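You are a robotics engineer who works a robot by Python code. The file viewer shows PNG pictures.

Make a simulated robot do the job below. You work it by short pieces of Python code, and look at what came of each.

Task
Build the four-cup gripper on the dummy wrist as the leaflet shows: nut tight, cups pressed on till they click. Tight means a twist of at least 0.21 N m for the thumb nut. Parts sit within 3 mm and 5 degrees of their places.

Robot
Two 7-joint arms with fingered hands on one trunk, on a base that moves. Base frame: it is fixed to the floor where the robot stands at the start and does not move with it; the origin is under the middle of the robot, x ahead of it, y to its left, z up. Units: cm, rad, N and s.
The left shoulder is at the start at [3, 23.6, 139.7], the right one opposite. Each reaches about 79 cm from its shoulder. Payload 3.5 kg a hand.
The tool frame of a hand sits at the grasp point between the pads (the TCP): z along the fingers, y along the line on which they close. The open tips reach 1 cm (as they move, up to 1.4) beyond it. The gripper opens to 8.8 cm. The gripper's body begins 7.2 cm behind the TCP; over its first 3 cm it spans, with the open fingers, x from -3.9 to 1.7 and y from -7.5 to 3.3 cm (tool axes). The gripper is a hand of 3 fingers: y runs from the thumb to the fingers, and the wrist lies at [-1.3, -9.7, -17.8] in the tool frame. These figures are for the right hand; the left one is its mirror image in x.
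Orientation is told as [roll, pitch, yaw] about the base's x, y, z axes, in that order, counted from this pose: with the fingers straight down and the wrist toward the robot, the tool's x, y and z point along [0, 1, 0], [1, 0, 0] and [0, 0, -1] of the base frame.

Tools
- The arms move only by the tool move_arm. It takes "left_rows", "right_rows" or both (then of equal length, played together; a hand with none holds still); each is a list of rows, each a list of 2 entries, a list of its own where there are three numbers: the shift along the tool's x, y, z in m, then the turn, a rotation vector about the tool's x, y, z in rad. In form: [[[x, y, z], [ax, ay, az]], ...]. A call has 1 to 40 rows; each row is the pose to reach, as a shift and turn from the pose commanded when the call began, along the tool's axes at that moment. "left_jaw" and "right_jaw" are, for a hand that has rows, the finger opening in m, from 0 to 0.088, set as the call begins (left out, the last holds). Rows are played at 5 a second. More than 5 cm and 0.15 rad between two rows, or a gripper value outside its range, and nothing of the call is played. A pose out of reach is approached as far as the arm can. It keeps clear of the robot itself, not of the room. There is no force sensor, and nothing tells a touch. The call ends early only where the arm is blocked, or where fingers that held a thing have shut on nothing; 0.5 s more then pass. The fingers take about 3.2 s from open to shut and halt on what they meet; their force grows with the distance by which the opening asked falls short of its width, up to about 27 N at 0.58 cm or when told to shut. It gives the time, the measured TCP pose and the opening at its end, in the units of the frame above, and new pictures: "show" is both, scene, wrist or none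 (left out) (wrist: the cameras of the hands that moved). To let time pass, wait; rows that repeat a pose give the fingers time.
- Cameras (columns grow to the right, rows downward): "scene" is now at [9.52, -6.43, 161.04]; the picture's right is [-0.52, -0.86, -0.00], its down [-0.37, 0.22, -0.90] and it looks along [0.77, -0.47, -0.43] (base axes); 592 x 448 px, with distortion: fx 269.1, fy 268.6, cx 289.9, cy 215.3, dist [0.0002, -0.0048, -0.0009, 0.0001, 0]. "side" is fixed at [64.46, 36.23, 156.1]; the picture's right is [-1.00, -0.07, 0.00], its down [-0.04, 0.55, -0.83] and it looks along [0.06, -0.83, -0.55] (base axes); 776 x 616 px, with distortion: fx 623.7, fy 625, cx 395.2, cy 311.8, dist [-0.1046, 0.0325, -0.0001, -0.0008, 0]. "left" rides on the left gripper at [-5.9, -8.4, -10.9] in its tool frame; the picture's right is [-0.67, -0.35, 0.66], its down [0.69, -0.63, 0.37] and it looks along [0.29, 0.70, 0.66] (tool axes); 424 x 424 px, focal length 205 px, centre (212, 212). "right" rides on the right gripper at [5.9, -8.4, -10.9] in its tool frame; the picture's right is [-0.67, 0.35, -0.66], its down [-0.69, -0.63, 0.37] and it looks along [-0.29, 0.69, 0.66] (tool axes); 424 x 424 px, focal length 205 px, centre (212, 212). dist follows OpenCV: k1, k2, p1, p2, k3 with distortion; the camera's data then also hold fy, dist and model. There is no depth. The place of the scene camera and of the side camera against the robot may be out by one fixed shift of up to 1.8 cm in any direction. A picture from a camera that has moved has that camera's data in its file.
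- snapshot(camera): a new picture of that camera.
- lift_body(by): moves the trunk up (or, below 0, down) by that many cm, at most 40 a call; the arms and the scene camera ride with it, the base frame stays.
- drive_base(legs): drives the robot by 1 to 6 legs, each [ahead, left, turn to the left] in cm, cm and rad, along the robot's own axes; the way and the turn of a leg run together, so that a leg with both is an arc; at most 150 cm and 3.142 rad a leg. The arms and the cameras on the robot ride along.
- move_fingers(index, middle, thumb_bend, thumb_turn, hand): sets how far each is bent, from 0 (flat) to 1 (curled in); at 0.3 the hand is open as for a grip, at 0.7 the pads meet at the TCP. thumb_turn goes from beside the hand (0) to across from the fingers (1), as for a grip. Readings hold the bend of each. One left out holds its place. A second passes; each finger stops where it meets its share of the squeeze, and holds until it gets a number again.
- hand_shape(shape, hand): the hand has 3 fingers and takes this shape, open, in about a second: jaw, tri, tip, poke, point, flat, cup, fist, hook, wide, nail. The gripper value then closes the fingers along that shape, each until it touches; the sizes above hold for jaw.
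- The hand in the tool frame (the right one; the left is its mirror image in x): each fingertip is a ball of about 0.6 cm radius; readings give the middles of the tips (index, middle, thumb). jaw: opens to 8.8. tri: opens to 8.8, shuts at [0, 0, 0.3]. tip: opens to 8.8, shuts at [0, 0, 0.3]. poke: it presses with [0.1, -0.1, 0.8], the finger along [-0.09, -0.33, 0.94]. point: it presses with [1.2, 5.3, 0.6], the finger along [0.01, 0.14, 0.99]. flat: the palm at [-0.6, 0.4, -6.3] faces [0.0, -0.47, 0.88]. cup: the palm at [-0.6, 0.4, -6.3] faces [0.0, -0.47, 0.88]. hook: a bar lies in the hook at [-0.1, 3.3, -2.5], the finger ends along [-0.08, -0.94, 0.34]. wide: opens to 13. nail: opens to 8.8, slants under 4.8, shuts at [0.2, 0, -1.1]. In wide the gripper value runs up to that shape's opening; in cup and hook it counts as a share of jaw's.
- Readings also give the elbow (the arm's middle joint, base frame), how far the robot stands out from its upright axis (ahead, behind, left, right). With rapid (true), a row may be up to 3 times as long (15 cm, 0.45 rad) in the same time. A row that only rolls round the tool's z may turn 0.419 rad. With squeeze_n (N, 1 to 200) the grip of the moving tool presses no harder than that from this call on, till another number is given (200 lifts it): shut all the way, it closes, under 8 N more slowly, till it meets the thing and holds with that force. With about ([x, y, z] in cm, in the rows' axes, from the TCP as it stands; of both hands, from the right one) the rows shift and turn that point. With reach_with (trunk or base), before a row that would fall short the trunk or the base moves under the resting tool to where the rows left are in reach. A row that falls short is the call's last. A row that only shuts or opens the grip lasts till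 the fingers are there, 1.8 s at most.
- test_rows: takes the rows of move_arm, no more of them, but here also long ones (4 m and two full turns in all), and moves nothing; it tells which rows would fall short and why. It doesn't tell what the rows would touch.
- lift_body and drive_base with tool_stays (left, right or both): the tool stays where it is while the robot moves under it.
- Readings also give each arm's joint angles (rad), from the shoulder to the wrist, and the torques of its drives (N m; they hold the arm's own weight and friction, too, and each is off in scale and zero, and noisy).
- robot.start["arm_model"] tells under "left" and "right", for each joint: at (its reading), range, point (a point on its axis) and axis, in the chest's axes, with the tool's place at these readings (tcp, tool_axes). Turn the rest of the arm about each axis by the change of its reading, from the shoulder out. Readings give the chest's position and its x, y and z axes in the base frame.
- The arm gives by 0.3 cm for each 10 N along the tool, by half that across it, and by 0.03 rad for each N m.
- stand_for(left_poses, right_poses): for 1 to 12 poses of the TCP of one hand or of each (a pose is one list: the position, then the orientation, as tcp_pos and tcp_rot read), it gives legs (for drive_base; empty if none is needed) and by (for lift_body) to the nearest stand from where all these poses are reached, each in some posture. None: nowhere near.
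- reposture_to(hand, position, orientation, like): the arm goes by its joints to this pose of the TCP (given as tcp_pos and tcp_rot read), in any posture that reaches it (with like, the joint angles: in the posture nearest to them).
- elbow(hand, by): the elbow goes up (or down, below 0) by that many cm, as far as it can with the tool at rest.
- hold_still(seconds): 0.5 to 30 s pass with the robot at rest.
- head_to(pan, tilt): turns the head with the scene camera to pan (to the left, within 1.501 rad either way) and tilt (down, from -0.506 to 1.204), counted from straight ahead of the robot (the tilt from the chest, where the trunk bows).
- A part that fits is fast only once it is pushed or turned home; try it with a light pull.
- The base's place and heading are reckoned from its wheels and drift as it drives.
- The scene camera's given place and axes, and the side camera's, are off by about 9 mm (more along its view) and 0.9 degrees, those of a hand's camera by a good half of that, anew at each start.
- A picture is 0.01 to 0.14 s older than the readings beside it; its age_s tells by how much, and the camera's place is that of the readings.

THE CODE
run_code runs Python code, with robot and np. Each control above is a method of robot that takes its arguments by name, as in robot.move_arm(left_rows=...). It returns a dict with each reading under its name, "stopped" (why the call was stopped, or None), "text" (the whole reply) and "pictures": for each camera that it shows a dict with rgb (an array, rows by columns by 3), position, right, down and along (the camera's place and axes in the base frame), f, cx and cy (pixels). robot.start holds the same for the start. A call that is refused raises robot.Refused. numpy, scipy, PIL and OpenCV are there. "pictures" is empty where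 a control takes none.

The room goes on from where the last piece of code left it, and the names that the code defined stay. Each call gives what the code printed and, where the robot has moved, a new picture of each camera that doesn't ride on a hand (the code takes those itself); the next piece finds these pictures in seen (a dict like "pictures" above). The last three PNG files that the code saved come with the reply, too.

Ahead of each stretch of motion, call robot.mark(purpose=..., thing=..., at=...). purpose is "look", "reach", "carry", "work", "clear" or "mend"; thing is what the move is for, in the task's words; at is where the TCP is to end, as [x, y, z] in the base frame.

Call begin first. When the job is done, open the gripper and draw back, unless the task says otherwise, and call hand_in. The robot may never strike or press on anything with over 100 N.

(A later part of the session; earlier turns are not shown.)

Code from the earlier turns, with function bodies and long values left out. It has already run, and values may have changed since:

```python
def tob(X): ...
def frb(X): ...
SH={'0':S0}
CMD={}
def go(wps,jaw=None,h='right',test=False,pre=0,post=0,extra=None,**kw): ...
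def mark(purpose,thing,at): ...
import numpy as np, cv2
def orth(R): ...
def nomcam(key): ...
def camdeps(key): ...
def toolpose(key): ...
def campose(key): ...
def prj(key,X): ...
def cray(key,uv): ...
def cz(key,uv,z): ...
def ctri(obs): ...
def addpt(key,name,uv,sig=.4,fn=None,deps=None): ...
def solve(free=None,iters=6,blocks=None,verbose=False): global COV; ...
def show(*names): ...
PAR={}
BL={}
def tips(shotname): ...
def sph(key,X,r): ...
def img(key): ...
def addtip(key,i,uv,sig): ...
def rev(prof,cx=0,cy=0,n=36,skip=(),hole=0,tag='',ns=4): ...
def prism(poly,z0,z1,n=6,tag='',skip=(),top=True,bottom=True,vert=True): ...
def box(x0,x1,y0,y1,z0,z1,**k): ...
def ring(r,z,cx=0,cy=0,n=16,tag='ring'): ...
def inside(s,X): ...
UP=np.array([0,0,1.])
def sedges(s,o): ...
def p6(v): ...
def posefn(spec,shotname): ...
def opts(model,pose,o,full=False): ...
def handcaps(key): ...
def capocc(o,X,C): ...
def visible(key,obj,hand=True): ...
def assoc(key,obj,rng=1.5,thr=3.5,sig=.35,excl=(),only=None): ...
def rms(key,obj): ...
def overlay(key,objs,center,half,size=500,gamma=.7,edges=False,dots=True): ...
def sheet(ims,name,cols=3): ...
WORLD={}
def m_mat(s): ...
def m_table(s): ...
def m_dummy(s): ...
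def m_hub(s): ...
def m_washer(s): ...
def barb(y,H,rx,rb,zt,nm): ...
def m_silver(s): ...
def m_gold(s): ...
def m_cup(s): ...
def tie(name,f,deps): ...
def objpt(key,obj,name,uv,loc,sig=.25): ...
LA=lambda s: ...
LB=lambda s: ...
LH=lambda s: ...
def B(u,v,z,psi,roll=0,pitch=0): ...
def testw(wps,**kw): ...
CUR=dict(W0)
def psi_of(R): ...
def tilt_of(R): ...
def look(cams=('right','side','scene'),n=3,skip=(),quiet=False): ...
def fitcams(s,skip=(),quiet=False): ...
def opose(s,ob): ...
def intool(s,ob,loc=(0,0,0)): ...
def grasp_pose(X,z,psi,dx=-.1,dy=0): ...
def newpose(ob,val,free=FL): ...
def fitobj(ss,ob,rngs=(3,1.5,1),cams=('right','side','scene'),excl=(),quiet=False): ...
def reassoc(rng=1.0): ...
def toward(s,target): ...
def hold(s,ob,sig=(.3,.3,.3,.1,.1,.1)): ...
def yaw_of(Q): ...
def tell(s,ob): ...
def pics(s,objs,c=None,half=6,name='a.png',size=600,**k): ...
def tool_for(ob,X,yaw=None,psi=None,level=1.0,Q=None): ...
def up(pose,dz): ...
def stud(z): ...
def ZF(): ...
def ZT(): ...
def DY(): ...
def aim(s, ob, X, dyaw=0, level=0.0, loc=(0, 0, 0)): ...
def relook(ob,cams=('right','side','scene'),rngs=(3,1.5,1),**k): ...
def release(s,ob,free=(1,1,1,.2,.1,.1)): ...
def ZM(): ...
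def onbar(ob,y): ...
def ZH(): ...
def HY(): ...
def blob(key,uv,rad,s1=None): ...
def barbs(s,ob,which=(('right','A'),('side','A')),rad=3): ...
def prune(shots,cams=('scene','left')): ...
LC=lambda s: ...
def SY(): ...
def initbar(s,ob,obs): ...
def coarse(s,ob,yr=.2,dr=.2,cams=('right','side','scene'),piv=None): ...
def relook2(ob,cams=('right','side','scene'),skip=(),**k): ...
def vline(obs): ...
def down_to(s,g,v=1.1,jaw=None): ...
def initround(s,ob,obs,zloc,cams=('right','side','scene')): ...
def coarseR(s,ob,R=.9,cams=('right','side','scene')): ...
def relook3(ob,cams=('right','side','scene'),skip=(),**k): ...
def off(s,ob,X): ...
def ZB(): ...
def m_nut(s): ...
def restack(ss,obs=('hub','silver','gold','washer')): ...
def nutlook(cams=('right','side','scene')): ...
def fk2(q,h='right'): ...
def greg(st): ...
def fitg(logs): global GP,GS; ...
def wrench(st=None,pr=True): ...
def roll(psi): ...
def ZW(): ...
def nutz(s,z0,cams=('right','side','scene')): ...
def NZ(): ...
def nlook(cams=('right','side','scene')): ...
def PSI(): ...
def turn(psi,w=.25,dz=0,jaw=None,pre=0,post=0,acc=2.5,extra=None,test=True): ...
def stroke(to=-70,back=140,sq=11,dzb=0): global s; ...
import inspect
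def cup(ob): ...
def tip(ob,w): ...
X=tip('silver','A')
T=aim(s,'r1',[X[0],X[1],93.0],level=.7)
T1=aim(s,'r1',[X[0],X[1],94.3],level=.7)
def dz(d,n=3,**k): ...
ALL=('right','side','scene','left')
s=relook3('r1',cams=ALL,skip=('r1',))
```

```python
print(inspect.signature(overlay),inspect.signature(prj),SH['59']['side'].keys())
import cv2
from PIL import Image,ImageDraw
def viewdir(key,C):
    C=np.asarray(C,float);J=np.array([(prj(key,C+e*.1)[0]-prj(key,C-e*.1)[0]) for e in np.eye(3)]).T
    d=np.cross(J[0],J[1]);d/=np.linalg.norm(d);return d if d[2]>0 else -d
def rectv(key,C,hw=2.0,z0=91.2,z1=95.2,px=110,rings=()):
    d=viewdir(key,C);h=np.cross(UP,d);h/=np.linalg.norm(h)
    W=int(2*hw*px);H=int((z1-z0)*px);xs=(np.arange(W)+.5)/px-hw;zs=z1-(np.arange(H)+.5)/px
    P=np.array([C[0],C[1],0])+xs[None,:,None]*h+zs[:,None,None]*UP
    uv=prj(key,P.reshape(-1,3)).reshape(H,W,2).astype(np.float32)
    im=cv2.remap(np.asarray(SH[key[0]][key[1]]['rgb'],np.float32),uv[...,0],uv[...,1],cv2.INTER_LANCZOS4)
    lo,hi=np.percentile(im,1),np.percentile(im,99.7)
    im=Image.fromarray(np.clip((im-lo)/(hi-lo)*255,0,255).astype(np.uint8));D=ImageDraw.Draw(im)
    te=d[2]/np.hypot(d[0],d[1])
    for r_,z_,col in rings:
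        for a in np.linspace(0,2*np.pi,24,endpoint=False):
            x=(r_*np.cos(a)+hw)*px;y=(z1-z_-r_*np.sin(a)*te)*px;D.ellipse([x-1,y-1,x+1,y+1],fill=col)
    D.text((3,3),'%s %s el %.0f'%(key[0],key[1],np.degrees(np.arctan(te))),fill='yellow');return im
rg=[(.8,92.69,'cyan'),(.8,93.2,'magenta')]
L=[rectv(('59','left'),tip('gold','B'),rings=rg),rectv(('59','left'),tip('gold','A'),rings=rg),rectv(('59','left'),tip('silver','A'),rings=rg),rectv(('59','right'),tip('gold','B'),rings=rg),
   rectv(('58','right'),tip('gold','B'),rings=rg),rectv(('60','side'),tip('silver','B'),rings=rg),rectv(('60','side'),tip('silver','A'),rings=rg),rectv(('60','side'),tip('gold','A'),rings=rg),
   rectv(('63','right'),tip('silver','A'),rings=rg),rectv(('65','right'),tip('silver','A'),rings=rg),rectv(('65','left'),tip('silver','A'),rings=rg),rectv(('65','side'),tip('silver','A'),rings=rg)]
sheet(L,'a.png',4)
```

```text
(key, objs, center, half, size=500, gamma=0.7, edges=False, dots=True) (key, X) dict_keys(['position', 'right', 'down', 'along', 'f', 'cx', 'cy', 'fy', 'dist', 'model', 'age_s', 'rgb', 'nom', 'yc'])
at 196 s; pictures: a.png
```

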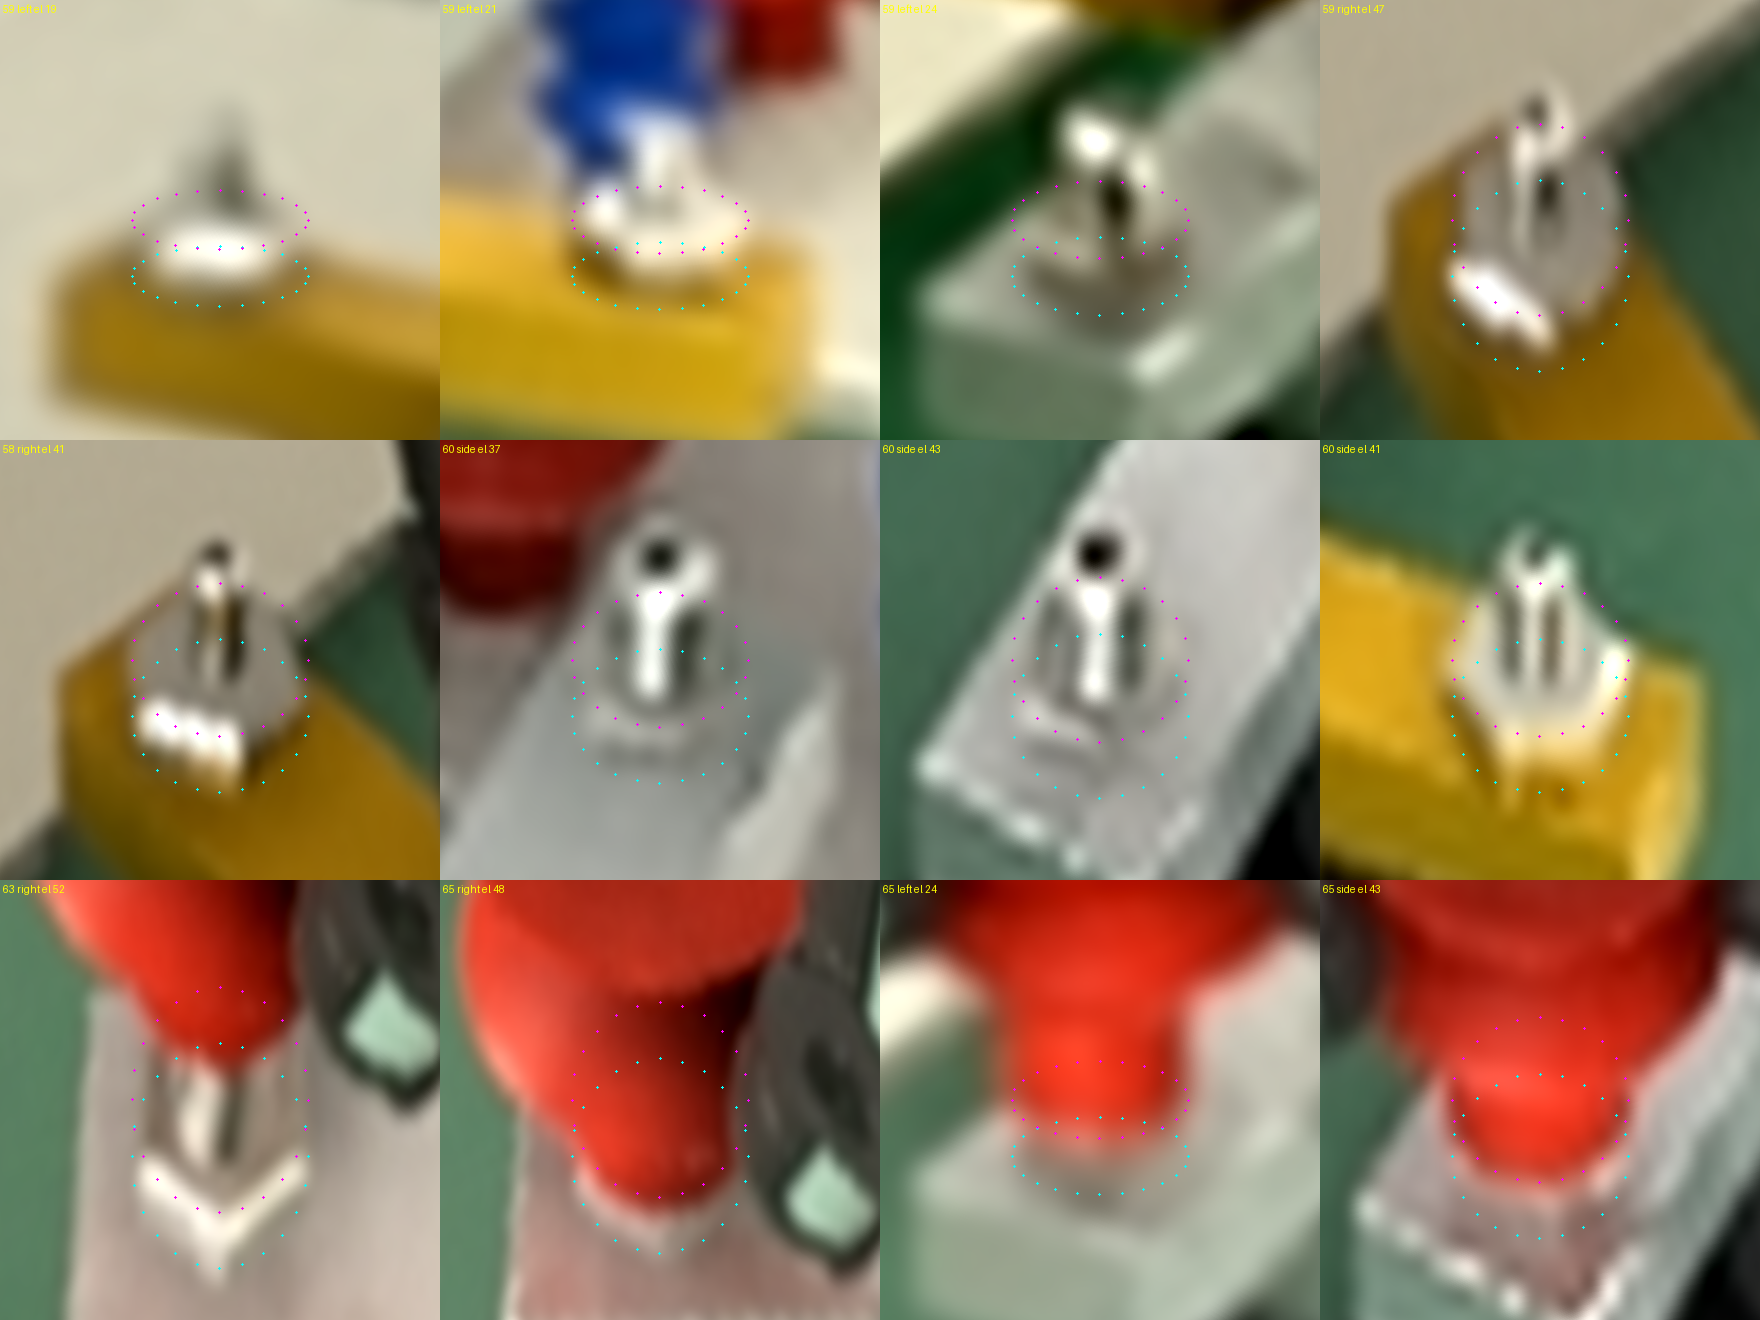

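```python
dz(.95,4)
s=relook3('r1',cams=ALL,skip=('r1',));print(cup('r1')-X)
pics(s,['r1'],X+[0,0,0],4,'a.png',500)
```

```text
t 196.8 stop None | B [87.01 -7.62 95.73] rp [-0.008, -0.055] psi 34.84 open 2.9 | meas-cmd [-0.15  0.02 -0.35] [-0.002 -0.    -0.003]
   q [0.093, 0.742, 0.021, 2.323, 1.309, -1.73, 0.702] tau [5.87, 6.25, 5.22, 2.24, -0.34, 0.64, -0.09] elb [ 59.9 -31.3  99.5] chest [43.41, -0.08, 121.96] tips [[0.56, 1.86, 0.22], [-1.01, 2.04, 0.4], [-0.14, -2.24, 0.19]]
   TEXT ["right joints allow a turn about the tool's z of: [1.571, -4.887]"]
   hand exerts F [2.7 0.3 2.8] M [ 0.01 -0.01  0.02] sd [0.85 0.74 0.77 0.08 0.08 0.07] res [ 1.17  0.13  1.26  0.36 -0.38  0.39 -0.02]
shot 66 tool [87.138 -7.556 95.747] psi 34.90 tilt [-2.68 -1.43] tool-cmd [-0.02   0.086 -0.336] tool-meas [0.125 0.061 0.017] d [-0.0815  0.073  -0.0883  0.0012 -0.0007  0.001 ] sd [0.0077 0.0076 0.0098]
    {'matA': (18, 0.1), 'matC': (41, 0.27), 'dummy': (47, 0.36), 'hub': (38, 0.4), 'washer': (34, 0.11), 'silver': (20, 0.07), 'gold': (19, 0.23), 'nut': (80, 0.39)}
h_r1_279 [-0.1957 -0.1956 -2.5161 -0.1728 -0.0056  0.0611] +- [0.017 0.018 0.016 0.    0.007 0.006]
    [('66', 'right', (38, 0.2)), ('66', 'side', (56, 0.16)), ('66', 'scene', (51, 0.24)), ('66', 'left', (50, 0.24))]
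r1 at [87.207 -7.766 93.225] yaw 24.96 tilt [0.01 0.83] in tool [-0.196 -0.196  2.516]
[ 0.005  -0.0168 -0.9073]
at 197 s; pictures: scene, side, a.png
```

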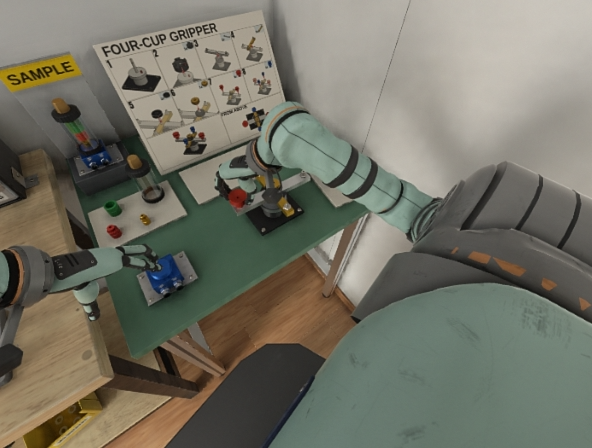

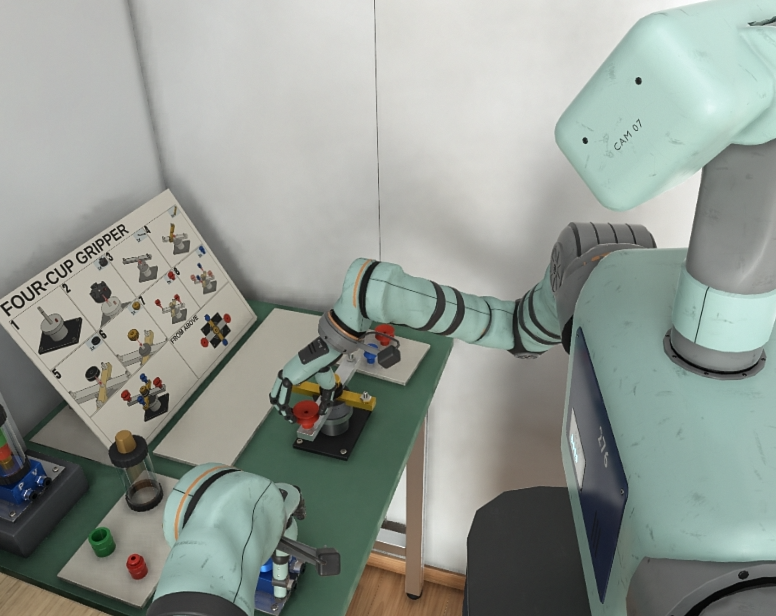

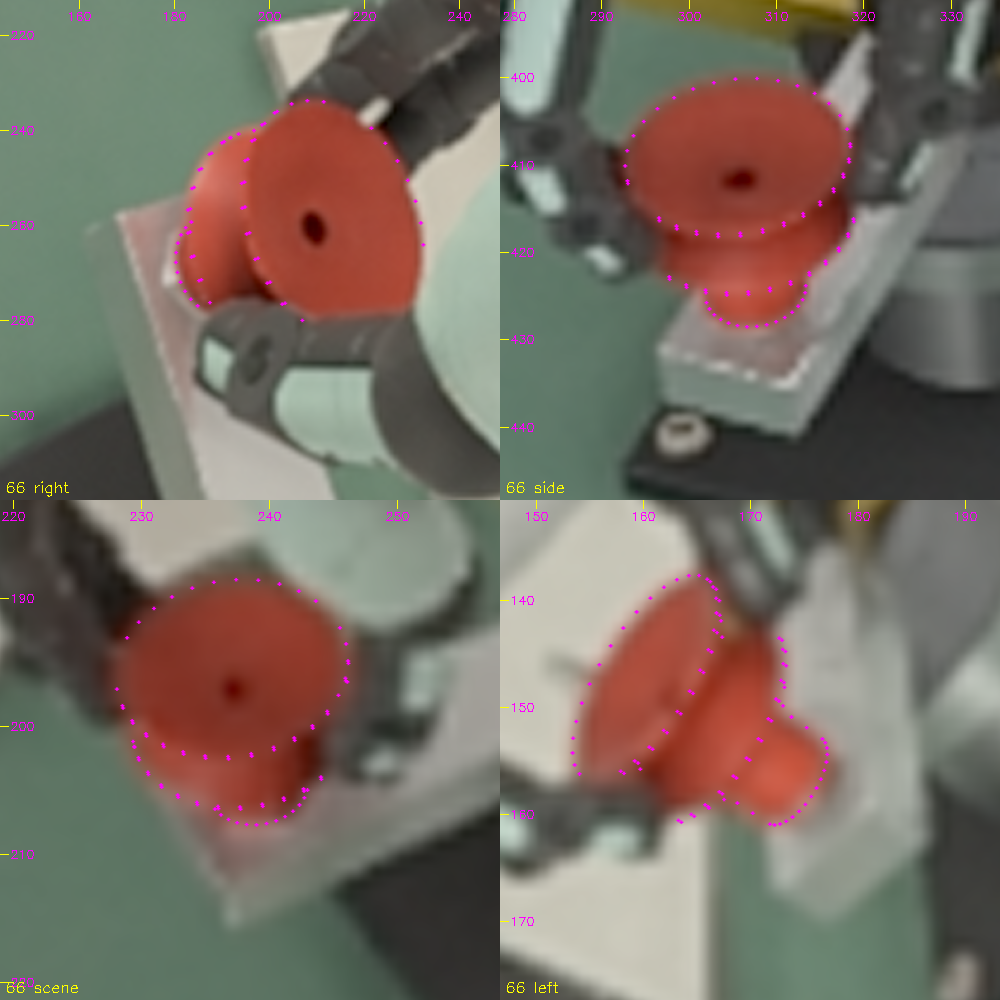

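```python
def dmove(d,n=2,**k):
    p,R=CMD['right'];go([(frb(tob(p)+np.array(d,float)),R)],nrows=n,**k);return wrench()
dmove([-.12,0,.22],2)
s=relook3('r1',cams=ALL,skip=('r1',));print(cup('r1')-X)
```

```text
t 197.4 stop None | B [87.13 -7.54 96.19] rp [-0.009, -0.056] psi 34.95 open 2.88 | meas-cmd [ 0.09  0.1  -0.11] [-0.003 -0.002 -0.001]
   q [0.099, 0.75, 0.023, 2.328, 1.318, -1.737, 0.714] tau [5.14, 6.36, 3.81, 1.67, 0.07, 0.3, -0.06] elb [ 60.1 -31.3  99.8] chest [43.38, -0.07, 121.98] tips [[0.56, 1.86, 0.22], [-1.01, 2.04, 0.4], [-0.14, -2.24, 0.19]]
   TEXT ["right joints allow a turn about the tool's z of: [1.571, -4.887]"]
   hand exerts F [ 0.6  0.5 -0.5] M [0.   0.02 0.01] sd [0.85 0.74 0.77 0.08 0.08 0.07] res [ 0.39  0.18 -0.15 -0.18  0.03  0.05  0.01]
shot 67 tool [87.138 -7.534 96.171] psi 34.95 tilt [-2.86 -1.42] tool-cmd [ 0.101  0.108 -0.132] tool-meas [ 0.011  0.005 -0.019] d [ 0.0322 -0.0179 -0.1033  0.001   0.0009  0.0022] sd [0.0078 0.0077 0.01  ]
    {'matA': (20, 0.12), 'matC': (39, 0.21), 'dummy': (45, 0.43), 'hub': (36, 0.36), 'washer': (36, 0.1), 'silver': (22, 0.12), 'gold': (20, 0.17), 'nut': (82, 0.45)}
h_r1_283 [-0.1597 -0.1016 -2.4773 -0.1728  0.0208  0.0434] +- [0.019 0.019 0.016 0.    0.006 0.007]
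    [('67', 'right', (41, 0.24)), ('67', 'side', (55, 0.22)), ('67', 'scene', (53, 0.32)), ('67', 'left', (47, 0.19))]
r1 at [87.189 -7.647 93.69 ] yaw 25.06 tilt [-0.14 -0.97] in tool [-0.102 -0.16   2.477]
[-0.0125  0.1018 -0.4424]
at 197 s; pictures: scene, side
```

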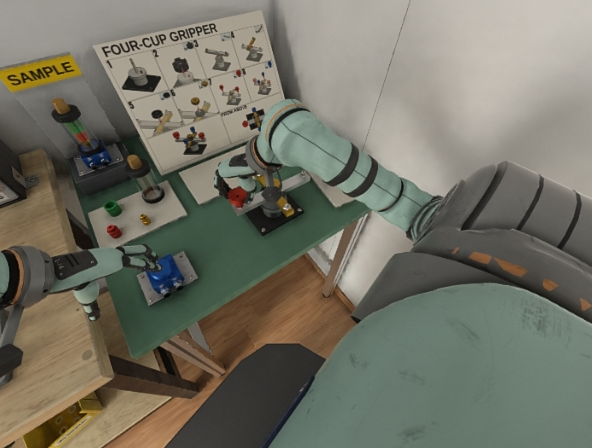

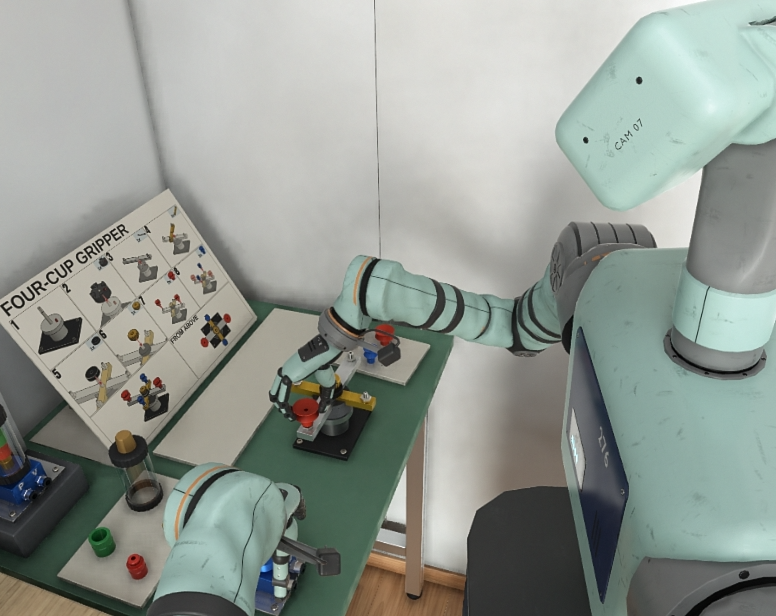

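```python
cand=[]
for s_ in SH:
    if s_ not in WORLD or 'right' not in SH[s_]: continue
    for ob in('silver',):
        if ob not in WORLD[s_]: continue
        q,Q=opose(s_,ob)
        for w,lc in(('A',LA),('B',LB)):
            C=q+Q@lc(PAR['s_'+ob]);key=(s_,'right')
            try: uv=prj(key,C)[0]
            except Exception: continue
            if (uv>12).all() and (uv<412).all():
                d=viewdir(key,C);h=np.cross(UP,d);h/=np.linalg.norm(h)
                sc=np.linalg.norm(prj(key,C+h*.5)[0]-prj(key,C-h*.5)[0])
                cand.append((s_,w,C,round(np.degrees(np.arcsin(d[2]))),round(sc,1),q[2]))
cand.sort(key=lambda c:-c[4]*np.cos(np.radians(c[3])))
print([(c[0],c[1],c[3],c[4]) for c in cand[:24]])
L=[]
for c in cand[:20]:
    zb=c[5]
    L.append(rectv((c[0],'right'),c[2],hw=1.6,z0=zb+.0,z1=zb+3.6,px=110,rings=[(.8,zb+1.17,'cyan'),(.8,zb+1.69,'magenta')]))
sheet(L,'a.png',5)
```

```text
[('11', 'A', 44, np.float64(26.4)), ('60', 'B', 58, np.float64(35.6)), ('12', 'A', 43, np.float64(25.6)), ('16', 'A', 42, np.float64(23.4)), ('14', 'A', 43, np.float64(23.2)), ('15', 'A', 43, np.float64(23.1)), ('55', 'B', 56, np.float64(28.2)), ('13', 'A', 46, np.float64(22.5)), ('36', 'B', 29, np.float64(17.6)), ('34', 'B', 46, np.float64(21.8)), ('33', 'B', 47, np.float64(21.4)), ('32', 'B', 48, np.float64(20.7)), ('44', 'B', 41, np.float64(17.8)), ('13', 'B', 35, np.float64(15.8)), ('11', 'B', 35, np.float64(15.1)), ('56', 'B', 38, np.float64(15.4)), ('12', 'B', 36, np.float64(15.0)), ('15', 'B', 40, np.float64(15.8)), ('14', 'B', 40, np.float64(15.7)), ('16', 'B', 40, np.float64(15.7)), ('10', 'A', 55, np.float64(20.0)), ('4', 'B', 37, np.float64(13.8)), ('9', 'B', 30, np.float64(12.4)), ('3', 'A', 34, np.float64(12.7))]
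at 197 s; pictures: a.png
```

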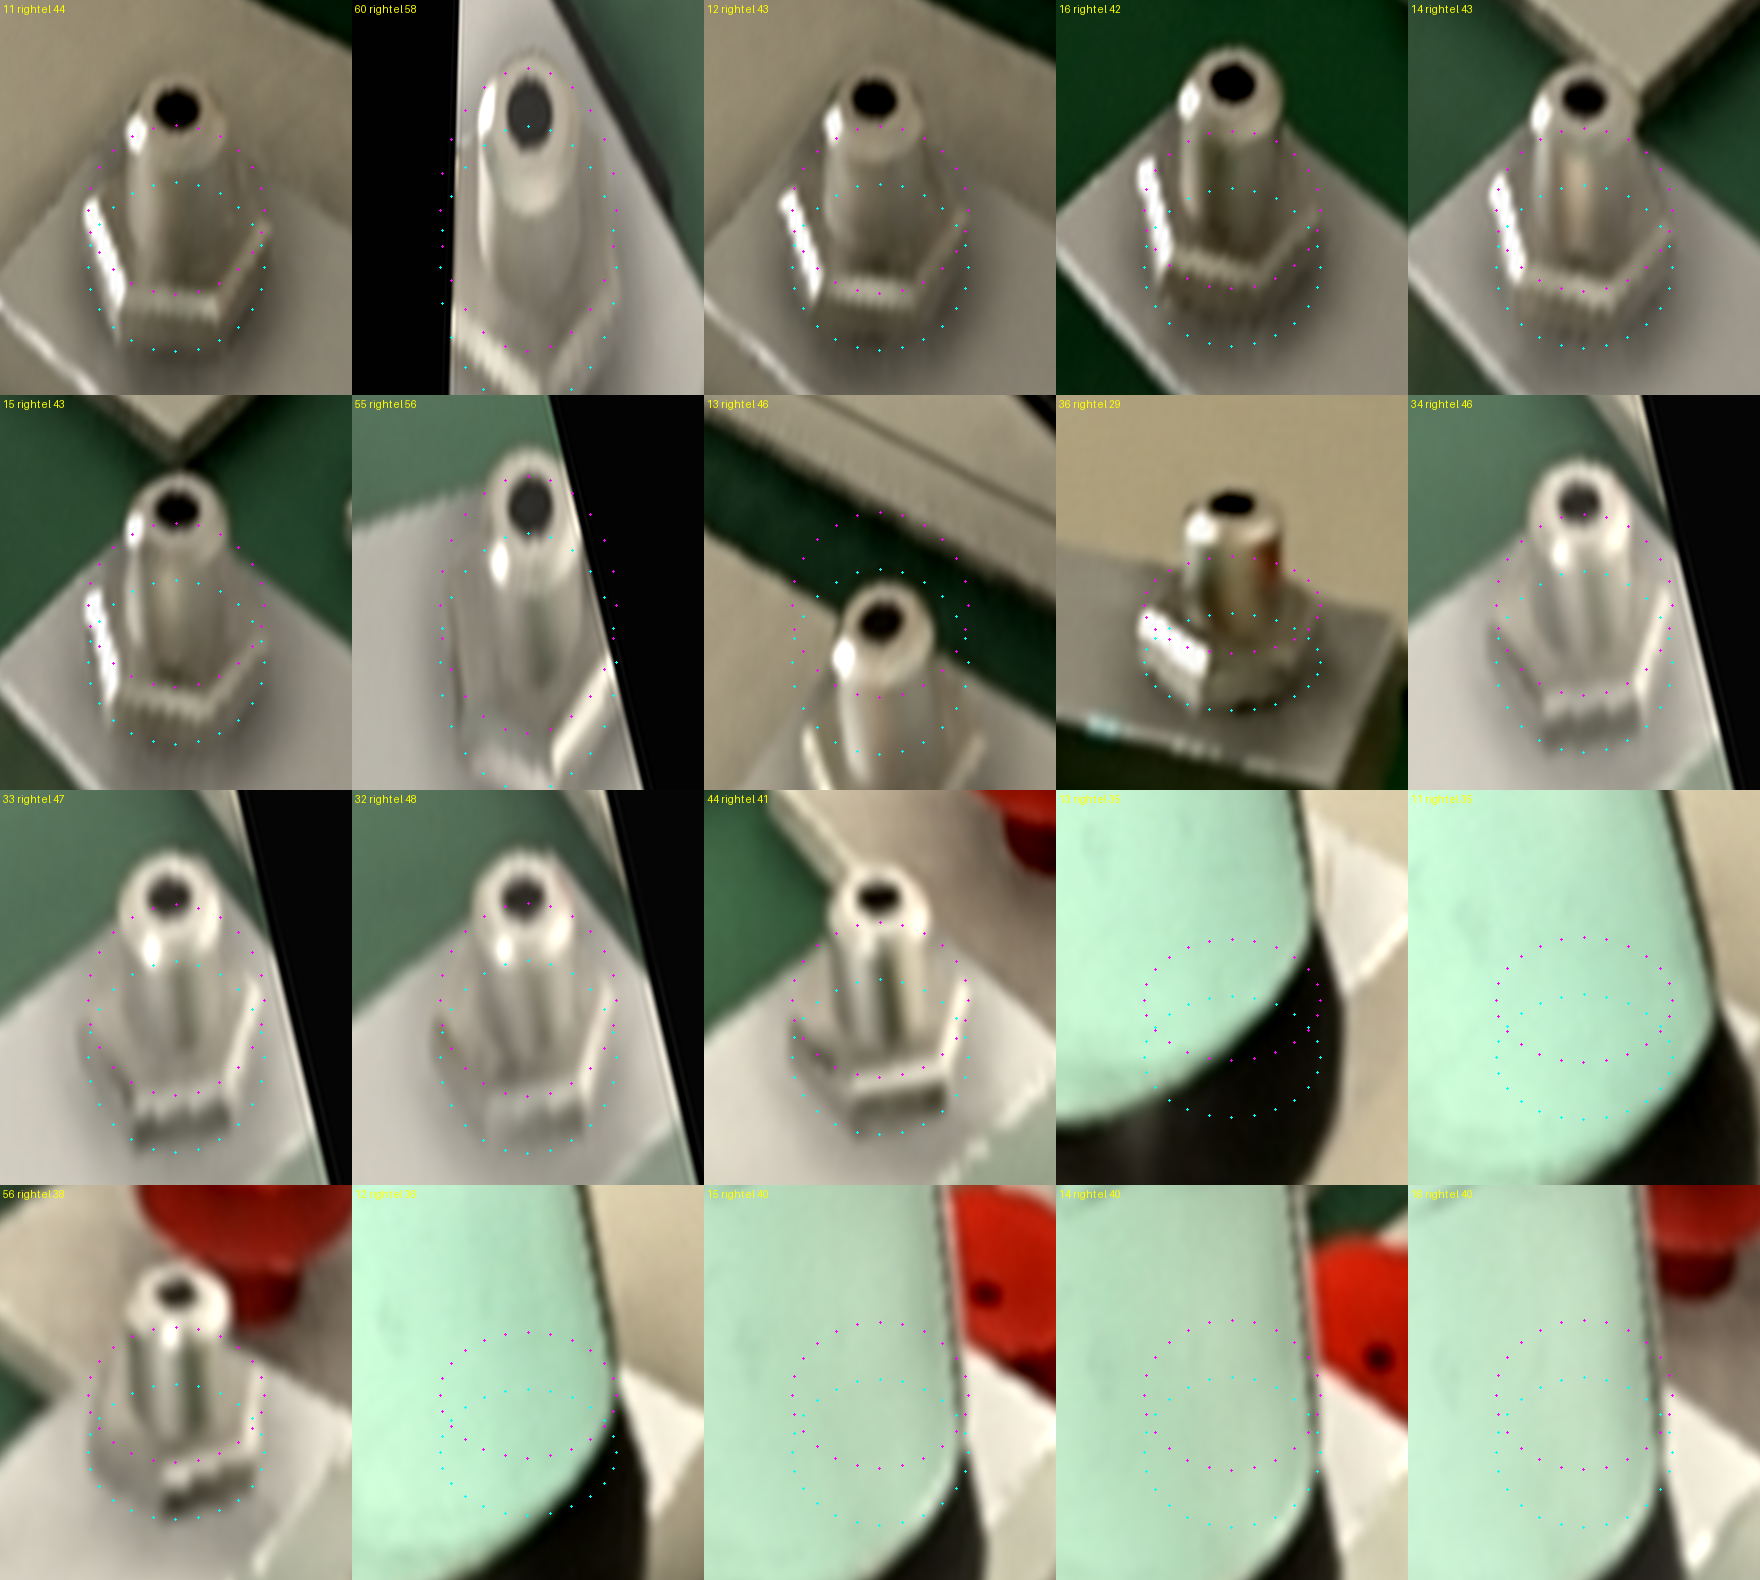

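```python
T=aim(s,'r1',[X[0],X[1]+.05,95.0],level=0)
mark('mend','red cup',T[0])
go([T],nrows=3);wrench()
s=relook3('r1',cams=ALL,skip=('r1',));print(cup('r1')-X)
pics(s,['r1'],X+[0,0,1],4,'a.png',500)
```

```text
t 198.6 stop None | B [86.85 -7.64 97.43] rp [-0.007, -0.056] psi 34.95 open 2.81 | meas-cmd [-0.2   0.06 -0.18] [-0.001 -0.001 -0.001]
   q [0.119, 0.77, 0.044, 2.346, 1.37, -1.778, 0.754] tau [4.68, 5.77, 4.07, 1.57, -0.03, 0.3, -0.08] elb [ 60.7 -31.5 100.4] chest [43.49, 0.15, 121.87] tips [[0.56, 1.86, 0.22], [-1.05, 1.96, 0.29], [0.15, -2.2, 0.36]]
   TEXT ["right joints allow a turn about the tool's z of: [1.047, -4.887]"]
   hand exerts F [ 0.8  0.5 -0.6] M [ 0.   -0.01  0.  ] sd [0.85 0.75 0.78 0.08 0.08 0.07] res [-0.21 -0.59  0.05 -0.11 -0.06  0.06 -0.01]
shot 68 tool [87.081 -7.658 97.36 ] psi 34.94 tilt [-2.8  -1.48] tool-cmd [ 0.031  0.036 -0.253] tool-meas [ 0.229 -0.023 -0.07 ] d [-0.0407 -0.0097 -0.1209 -0.0001  0.0005  0.0009] sd [0.0079 0.0084 0.0116]
    {'matA': (25, 0.09), 'matC': (41, 0.26), 'dummy': (41, 0.37), 'hub': (35, 0.37), 'washer': (36, 0.15), 'silver': (22, 0.08), 'gold': (22, 0.19), 'nut': (77, 0.39)}
h_r1_288 [-0.1615 -0.0779 -2.4892 -0.1728  0.004   0.0381] +- [0.019 0.019 0.016 0.    0.007 0.006]
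    [('68', 'right', (36, 0.36)), ('68', 'side', (53, 0.14)), ('68', 'scene', (53, 0.2)), ('68', 'left', (46, 0.29))]
r1 at [87.115 -7.75  94.867] yaw 25.02 tilt [-0.88 -0.42] in tool [-0.078 -0.161  2.489]
[-0.0867 -0.0007  0.7342]
at 199 s; pictures: scene, side, a.png
```

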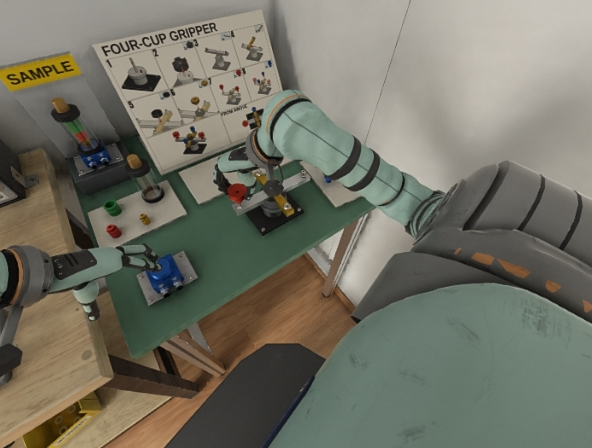

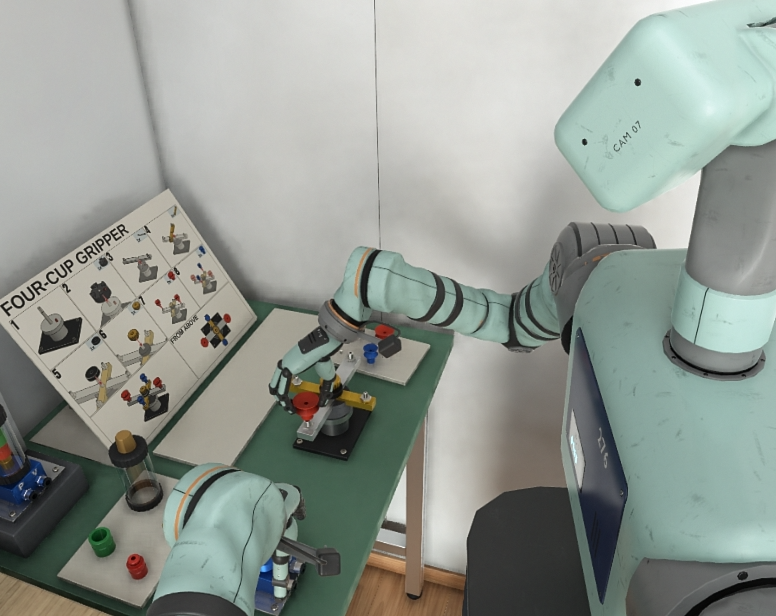

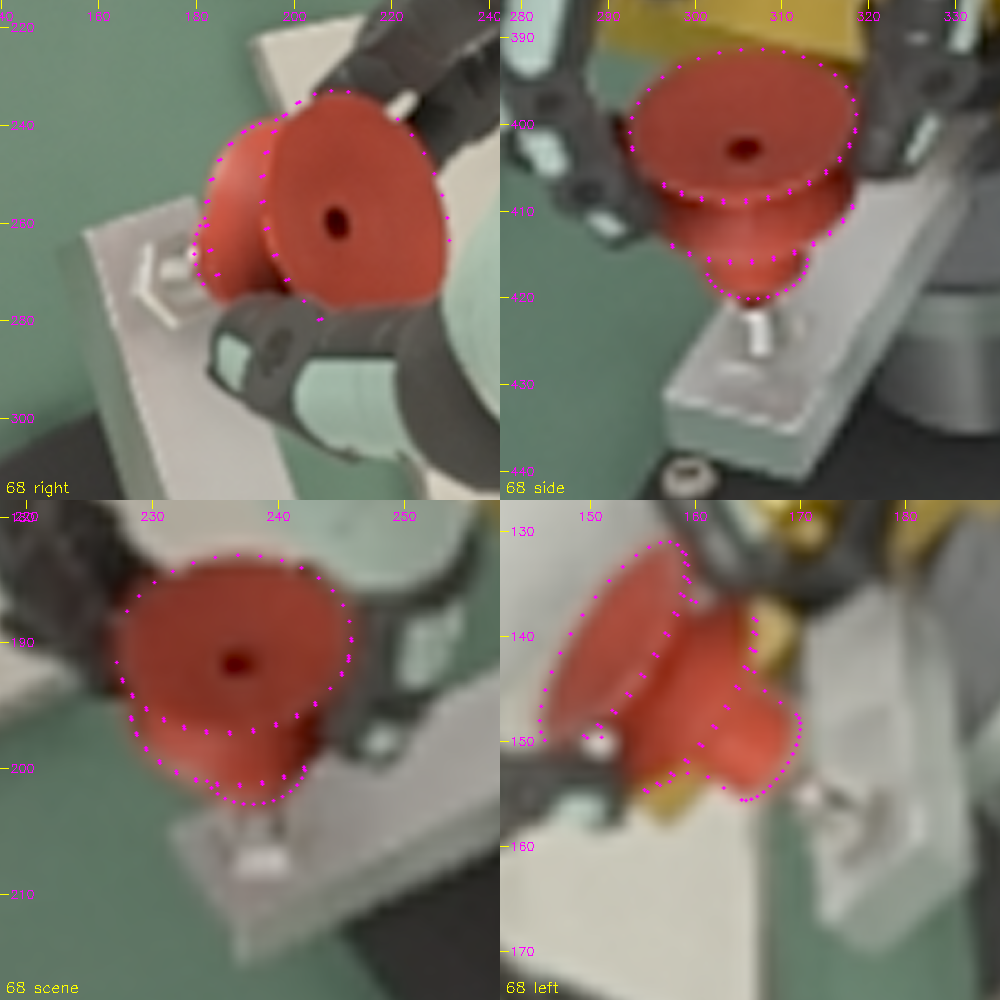

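```python
s0=s;Xa=X+[-.03,-.05,0]
T=aim(s0,'r1',[Xa[0],Xa[1],93.25],level=.6);T1=aim(s0,'r1',[Xa[0],Xa[1],94.3],level=.6)
mark('work','red cup',T[0]+[0,0,-.3])
go([T1,T],v=.4,blend=.1);wrench()
s=relook3('r1',cams=ALL,skip=('r1',));print(cup('r1')-X)
```

```text
t 200.1 stop None | B [87.28 -7.57 95.92] rp [-0.008, -0.047] psi 34.95 open 2.81 | meas-cmd [ 0.15  0.17 -0.08] [-0.003 -0.003 -0.001]
   q [0.101, 0.745, 0.023, 2.321, 1.321, -1.747, 0.71] tau [4.42, 5.64, 3.9, 1.65, 0.02, 0.26, -0.05] elb [ 60.2 -31.4  99.7] chest [43.49, 0.16, 121.87] tips [[0.56, 1.86, 0.22], [-1.03, 2.02, 0.3], [-0.02, -2.2, 0.32]]
   TEXT ["right joints allow a turn about the tool's z of: [1.571, -4.887]"]
   hand exerts F [ 0.5  0.4 -1. ] M [ 0.01 -0.   -0.03] sd [0.85 0.73 0.77 0.08 0.08 0.07] res [-0.36 -0.52 -0.05 -0.23 -0.02  0.01  0.02]
shot 69 tool [87.187 -7.617 95.896] psi 34.98 tilt [-2.43 -1.09] tool-cmd [ 0.055  0.114 -0.101] tool-meas [-0.091 -0.052 -0.024] d [ 0.0589 -0.066  -0.042   0.0015  0.0012  0.0029] sd [0.0076 0.0076 0.0098]
    {'matA': (20, 0.09), 'matC': (44, 0.25), 'dummy': (48, 0.37), 'hub': (36, 0.43), 'washer': (38, 0.1), 'silver': (20, 0.1), 'gold': (19, 0.25), 'nut': (80, 0.38)}
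h_r1_292 [-0.1467 -0.1184 -2.5064 -0.1728 -0.0008  0.0362] +- [0.018 0.018 0.016 0.    0.006 0.006]
    [('69', 'right', (36, 0.18)), ('69', 'side', (55, 0.14)), ('69', 'scene', (54, 0.27)), ('69', 'left', (50, 0.27))]
r1 at [87.241 -7.75  93.387] yaw 25.06 tilt [-0.76  0.13] in tool [-0.118 -0.147  2.506]
[ 0.0392 -0.0014 -0.7456]
at 200 s; pictures: scene, side
```

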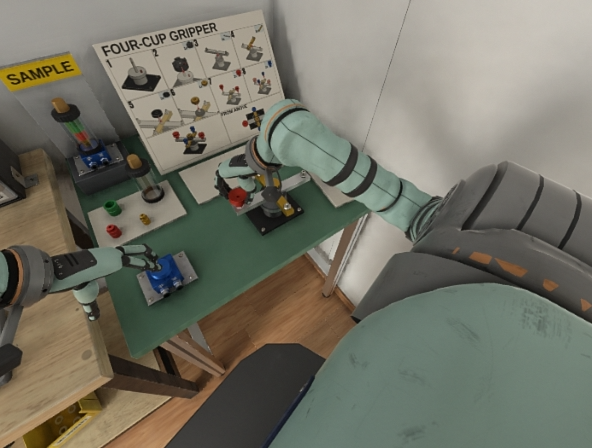

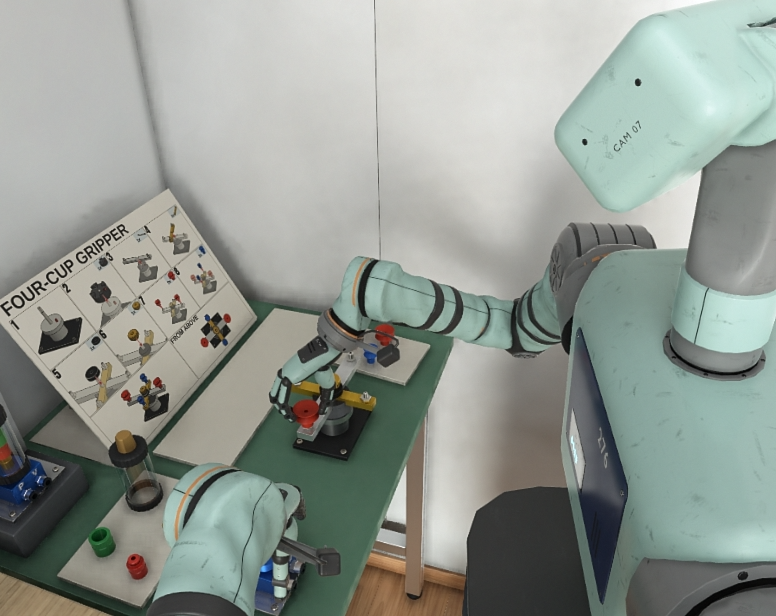

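```python
dmove([-.03,-.05,-1.35],6,jaw=0,extra=dict(squeeze_n=16))
s=relook3('r1',cams=ALL,skip=('r1',));print(cup('r1')-X)
pics(s,['r1'],X+[0,0,0],4,'a.png',500)
```

```text
t 201.7 stop None | B [87.06 -7.65 94.37] rp [-0.008, -0.043] psi 34.95 open 2.6 | meas-cmd [-0.04  0.13 -0.28] [-0.004  0.001 -0.001]
   q [0.073, 0.719, 0.012, 2.3, 1.276, -1.707, 0.66] tau [6.78, 6.5, 5.61, 2.4, -0.69, 0.53, -0.08] elb [ 59.  -30.6  98.8] chest [43.48, 0.19, 121.83] tips [[0.48, 1.64, 0.19], [-0.88, 1.51, 0.11], [0.01, -1.66, 0.09]]
   TEXT ["right joints allow a turn about the tool's z of: [1.745, -4.887]"]
   hand exerts F [ 4.  -0.6  3.7] M [-0.02 -0.02 -0.05] sd [0.85 0.72 0.76 0.08 0.08 0.07] res [ 2.23  0.53  1.72  0.35 -0.74  0.27 -0.01]
shot 70 tool [87.128 -7.719 94.454] psi 35.04 tilt [-2.62 -1.03] tool-cmd [ 0.026  0.062 -0.192] tool-meas [ 0.067 -0.071  0.084] d [ 0.0424 -0.0141  0.1366  0.0005 -0.0087  0.0032] sd [0.0085 0.009  0.0122]
    {'matA': (16, 0.07), 'matC': (46, 0.34), 'dummy': (51, 0.3), 'hub': (25, 0.31), 'washer': (26, 0.62), 'silver': (8, 0.67), 'gold': (20, 0.31), 'nut': (46, 0.56)}
h_r1_296 [ 0.4114 -0.2528 -1.9407 -0.1728  0.0365  0.0422] +- [0.051 0.033 0.042 0.    0.011 0.012]
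    [('70', 'right', (22, 0.07)), ('70', 'side', (19, 0.37)), ('70', 'scene', (32, 0.71)), ('70', 'left', (5, 0.58))]
r1 at [87.699 -7.655 92.539] yaw 25.16 tilt [ 0.55 -1.36] in tool [-0.253  0.411  1.941]
[ 0.4966  0.0939 -1.5938]
at 202 s; pictures: scene, side, a.png
```

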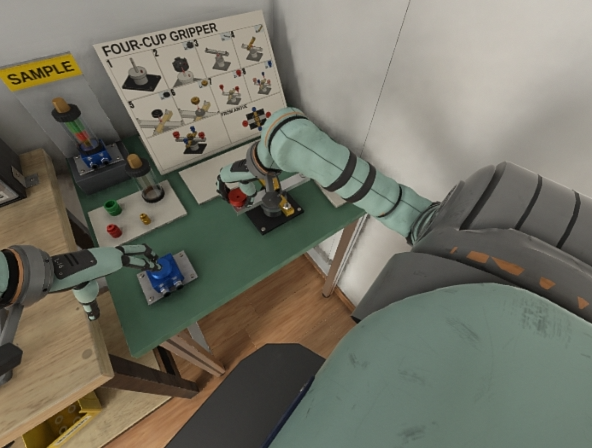

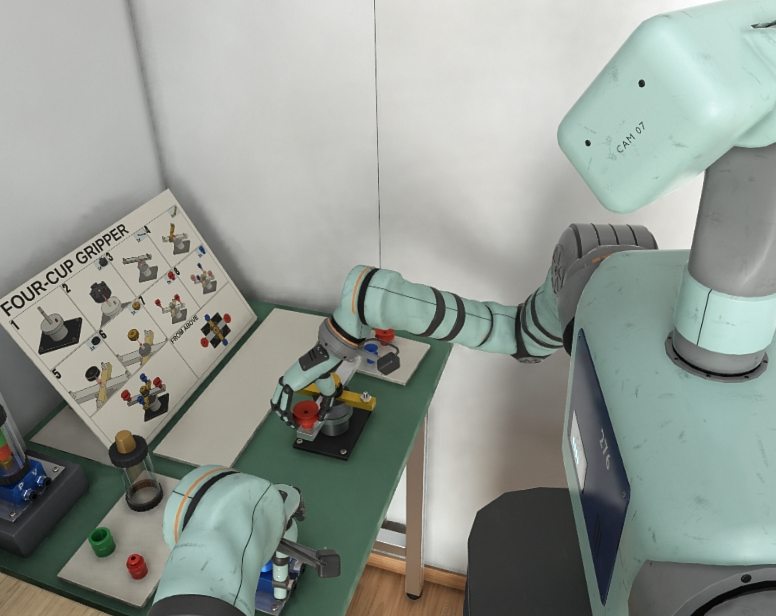

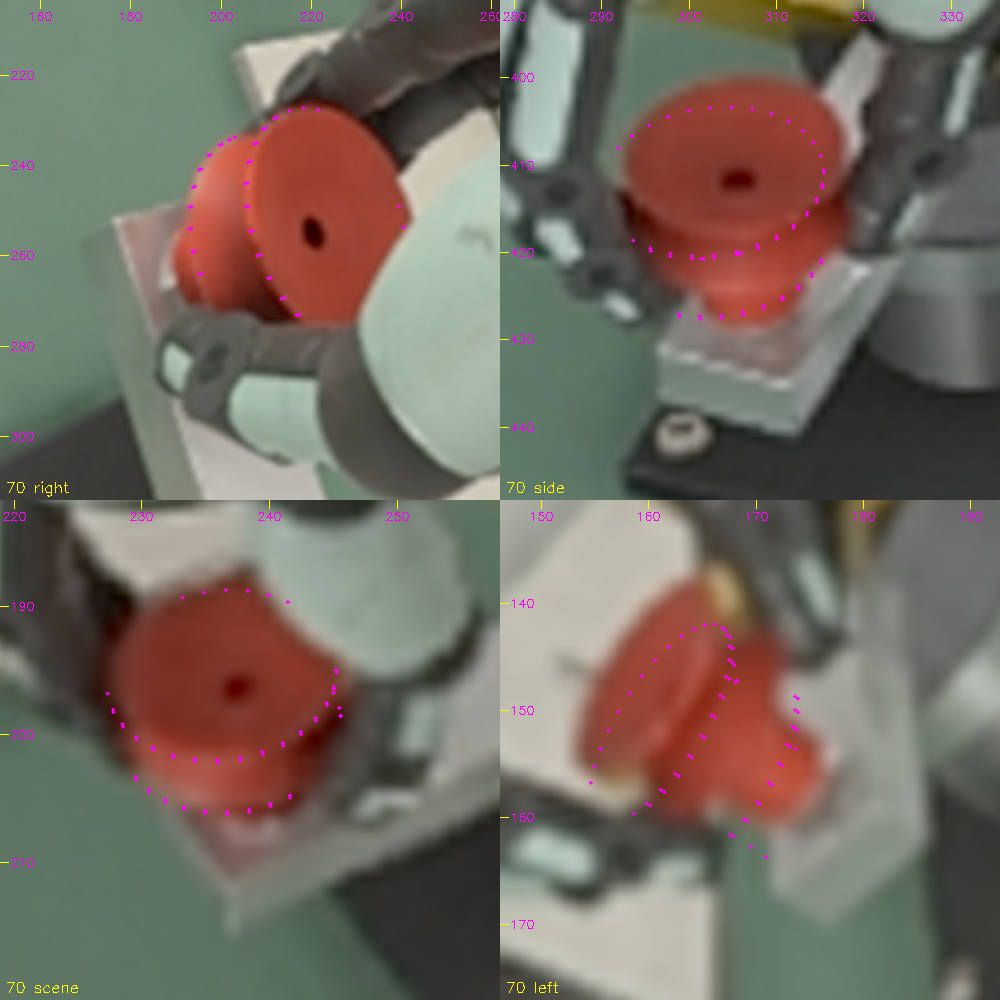

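```python
def seatfit(s,ob,X,z=93.22,cams=ALL):
    for k in [k for k in BL if k[0][0]==s and (k[2]==ob or str(k[2]).startswith(ob+'.'))]: BL.pop(k)
    n=newpose(ob,[X[0],X[1],z,0,0,0],[.3,.3,.3,1e-6,.1,.1]);WORLD[s][ob]=CUR[ob]
    fitobj(s,ob,(2.5,1.5,1),cams);q,Q=opose(s,ob);print(ob,q.round(3),'off',(q-X).round(3),'tilt',tilt_of(Q),'in tool',intool(s,ob).round(2))
seatfit(s,'r1',X,cams=('side','scene','left'))
for s_ in('64','65','66'):
    keep=(CUR['r1'],WORLD[s_]['r1']);seatfit(s_,'r1',X,cams=('side','scene','left'));CUR['r1']=keep[0]
sheet([rectv((s_,c),X,hw=2.6,z0=91,z1=97.8,px=70,rings=[(.8,93.2,'cyan'),(1.78,96.22,'cyan')]) for c in('side','left') for s_ in('64','65','66','69','70')],'a.png',5)
```

```text
o_r1_297 [87.2712 -7.7576 93.212   0.     -0.0142 -0.0118] +- [0.039 0.047 0.039 0.    0.01  0.011]
    [('70', 'side', (58, 0.13)), ('70', 'scene', (50, 0.16)), ('70', 'left', (49, 0.31))]
r1 [87.271 -7.758 93.212] off [ 0.069 -0.009 -0.92 ] tilt [-0.67  0.81] in tool [-0.1   0.04  1.25]
o_r1_298 [87.2338 -7.8093 93.2037  0.     -0.0229 -0.0001] +- [0.038 0.046 0.038 0.    0.011 0.011]
    [('64', 'side', (54, 0.13)), ('64', 'scene', (49, 0.19)), ('64', 'left', (50, 0.33))]
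r1 [87.234 -7.809 93.204] off [ 0.032 -0.06  -0.929] tilt [-0.01  1.31] in tool [-0.23 -0.21  2.57]
o_r1_299 [87.2552 -7.8189 93.18    0.     -0.0228 -0.0007] +- [0.037 0.044 0.038 0.    0.01  0.011]
    [('65', 'side', (56, 0.15)), ('65', 'scene', (52, 0.2)), ('65', 'left', (51, 0.27))]
r1 [87.255 -7.819 93.18 ] off [ 0.053 -0.07  -0.952] tilt [-0.04  1.31] in tool [-0.31 -0.19  2.38]
o_r1_300 [87.2509 -7.8213 93.1855  0.     -0.0234 -0.002 ] +- [0.037 0.045 0.037 0.    0.011 0.011]
    [('66', 'side', (55, 0.14)), ('66', 'scene', (50, 0.23)), ('66', 'left', (49, 0.2))]
r1 [87.251 -7.821 93.186] off [ 0.049 -0.073 -0.947] tilt [-0.11  1.34] in tool [-0.27 -0.19  2.56]
at 202 s; pictures: a.png
```

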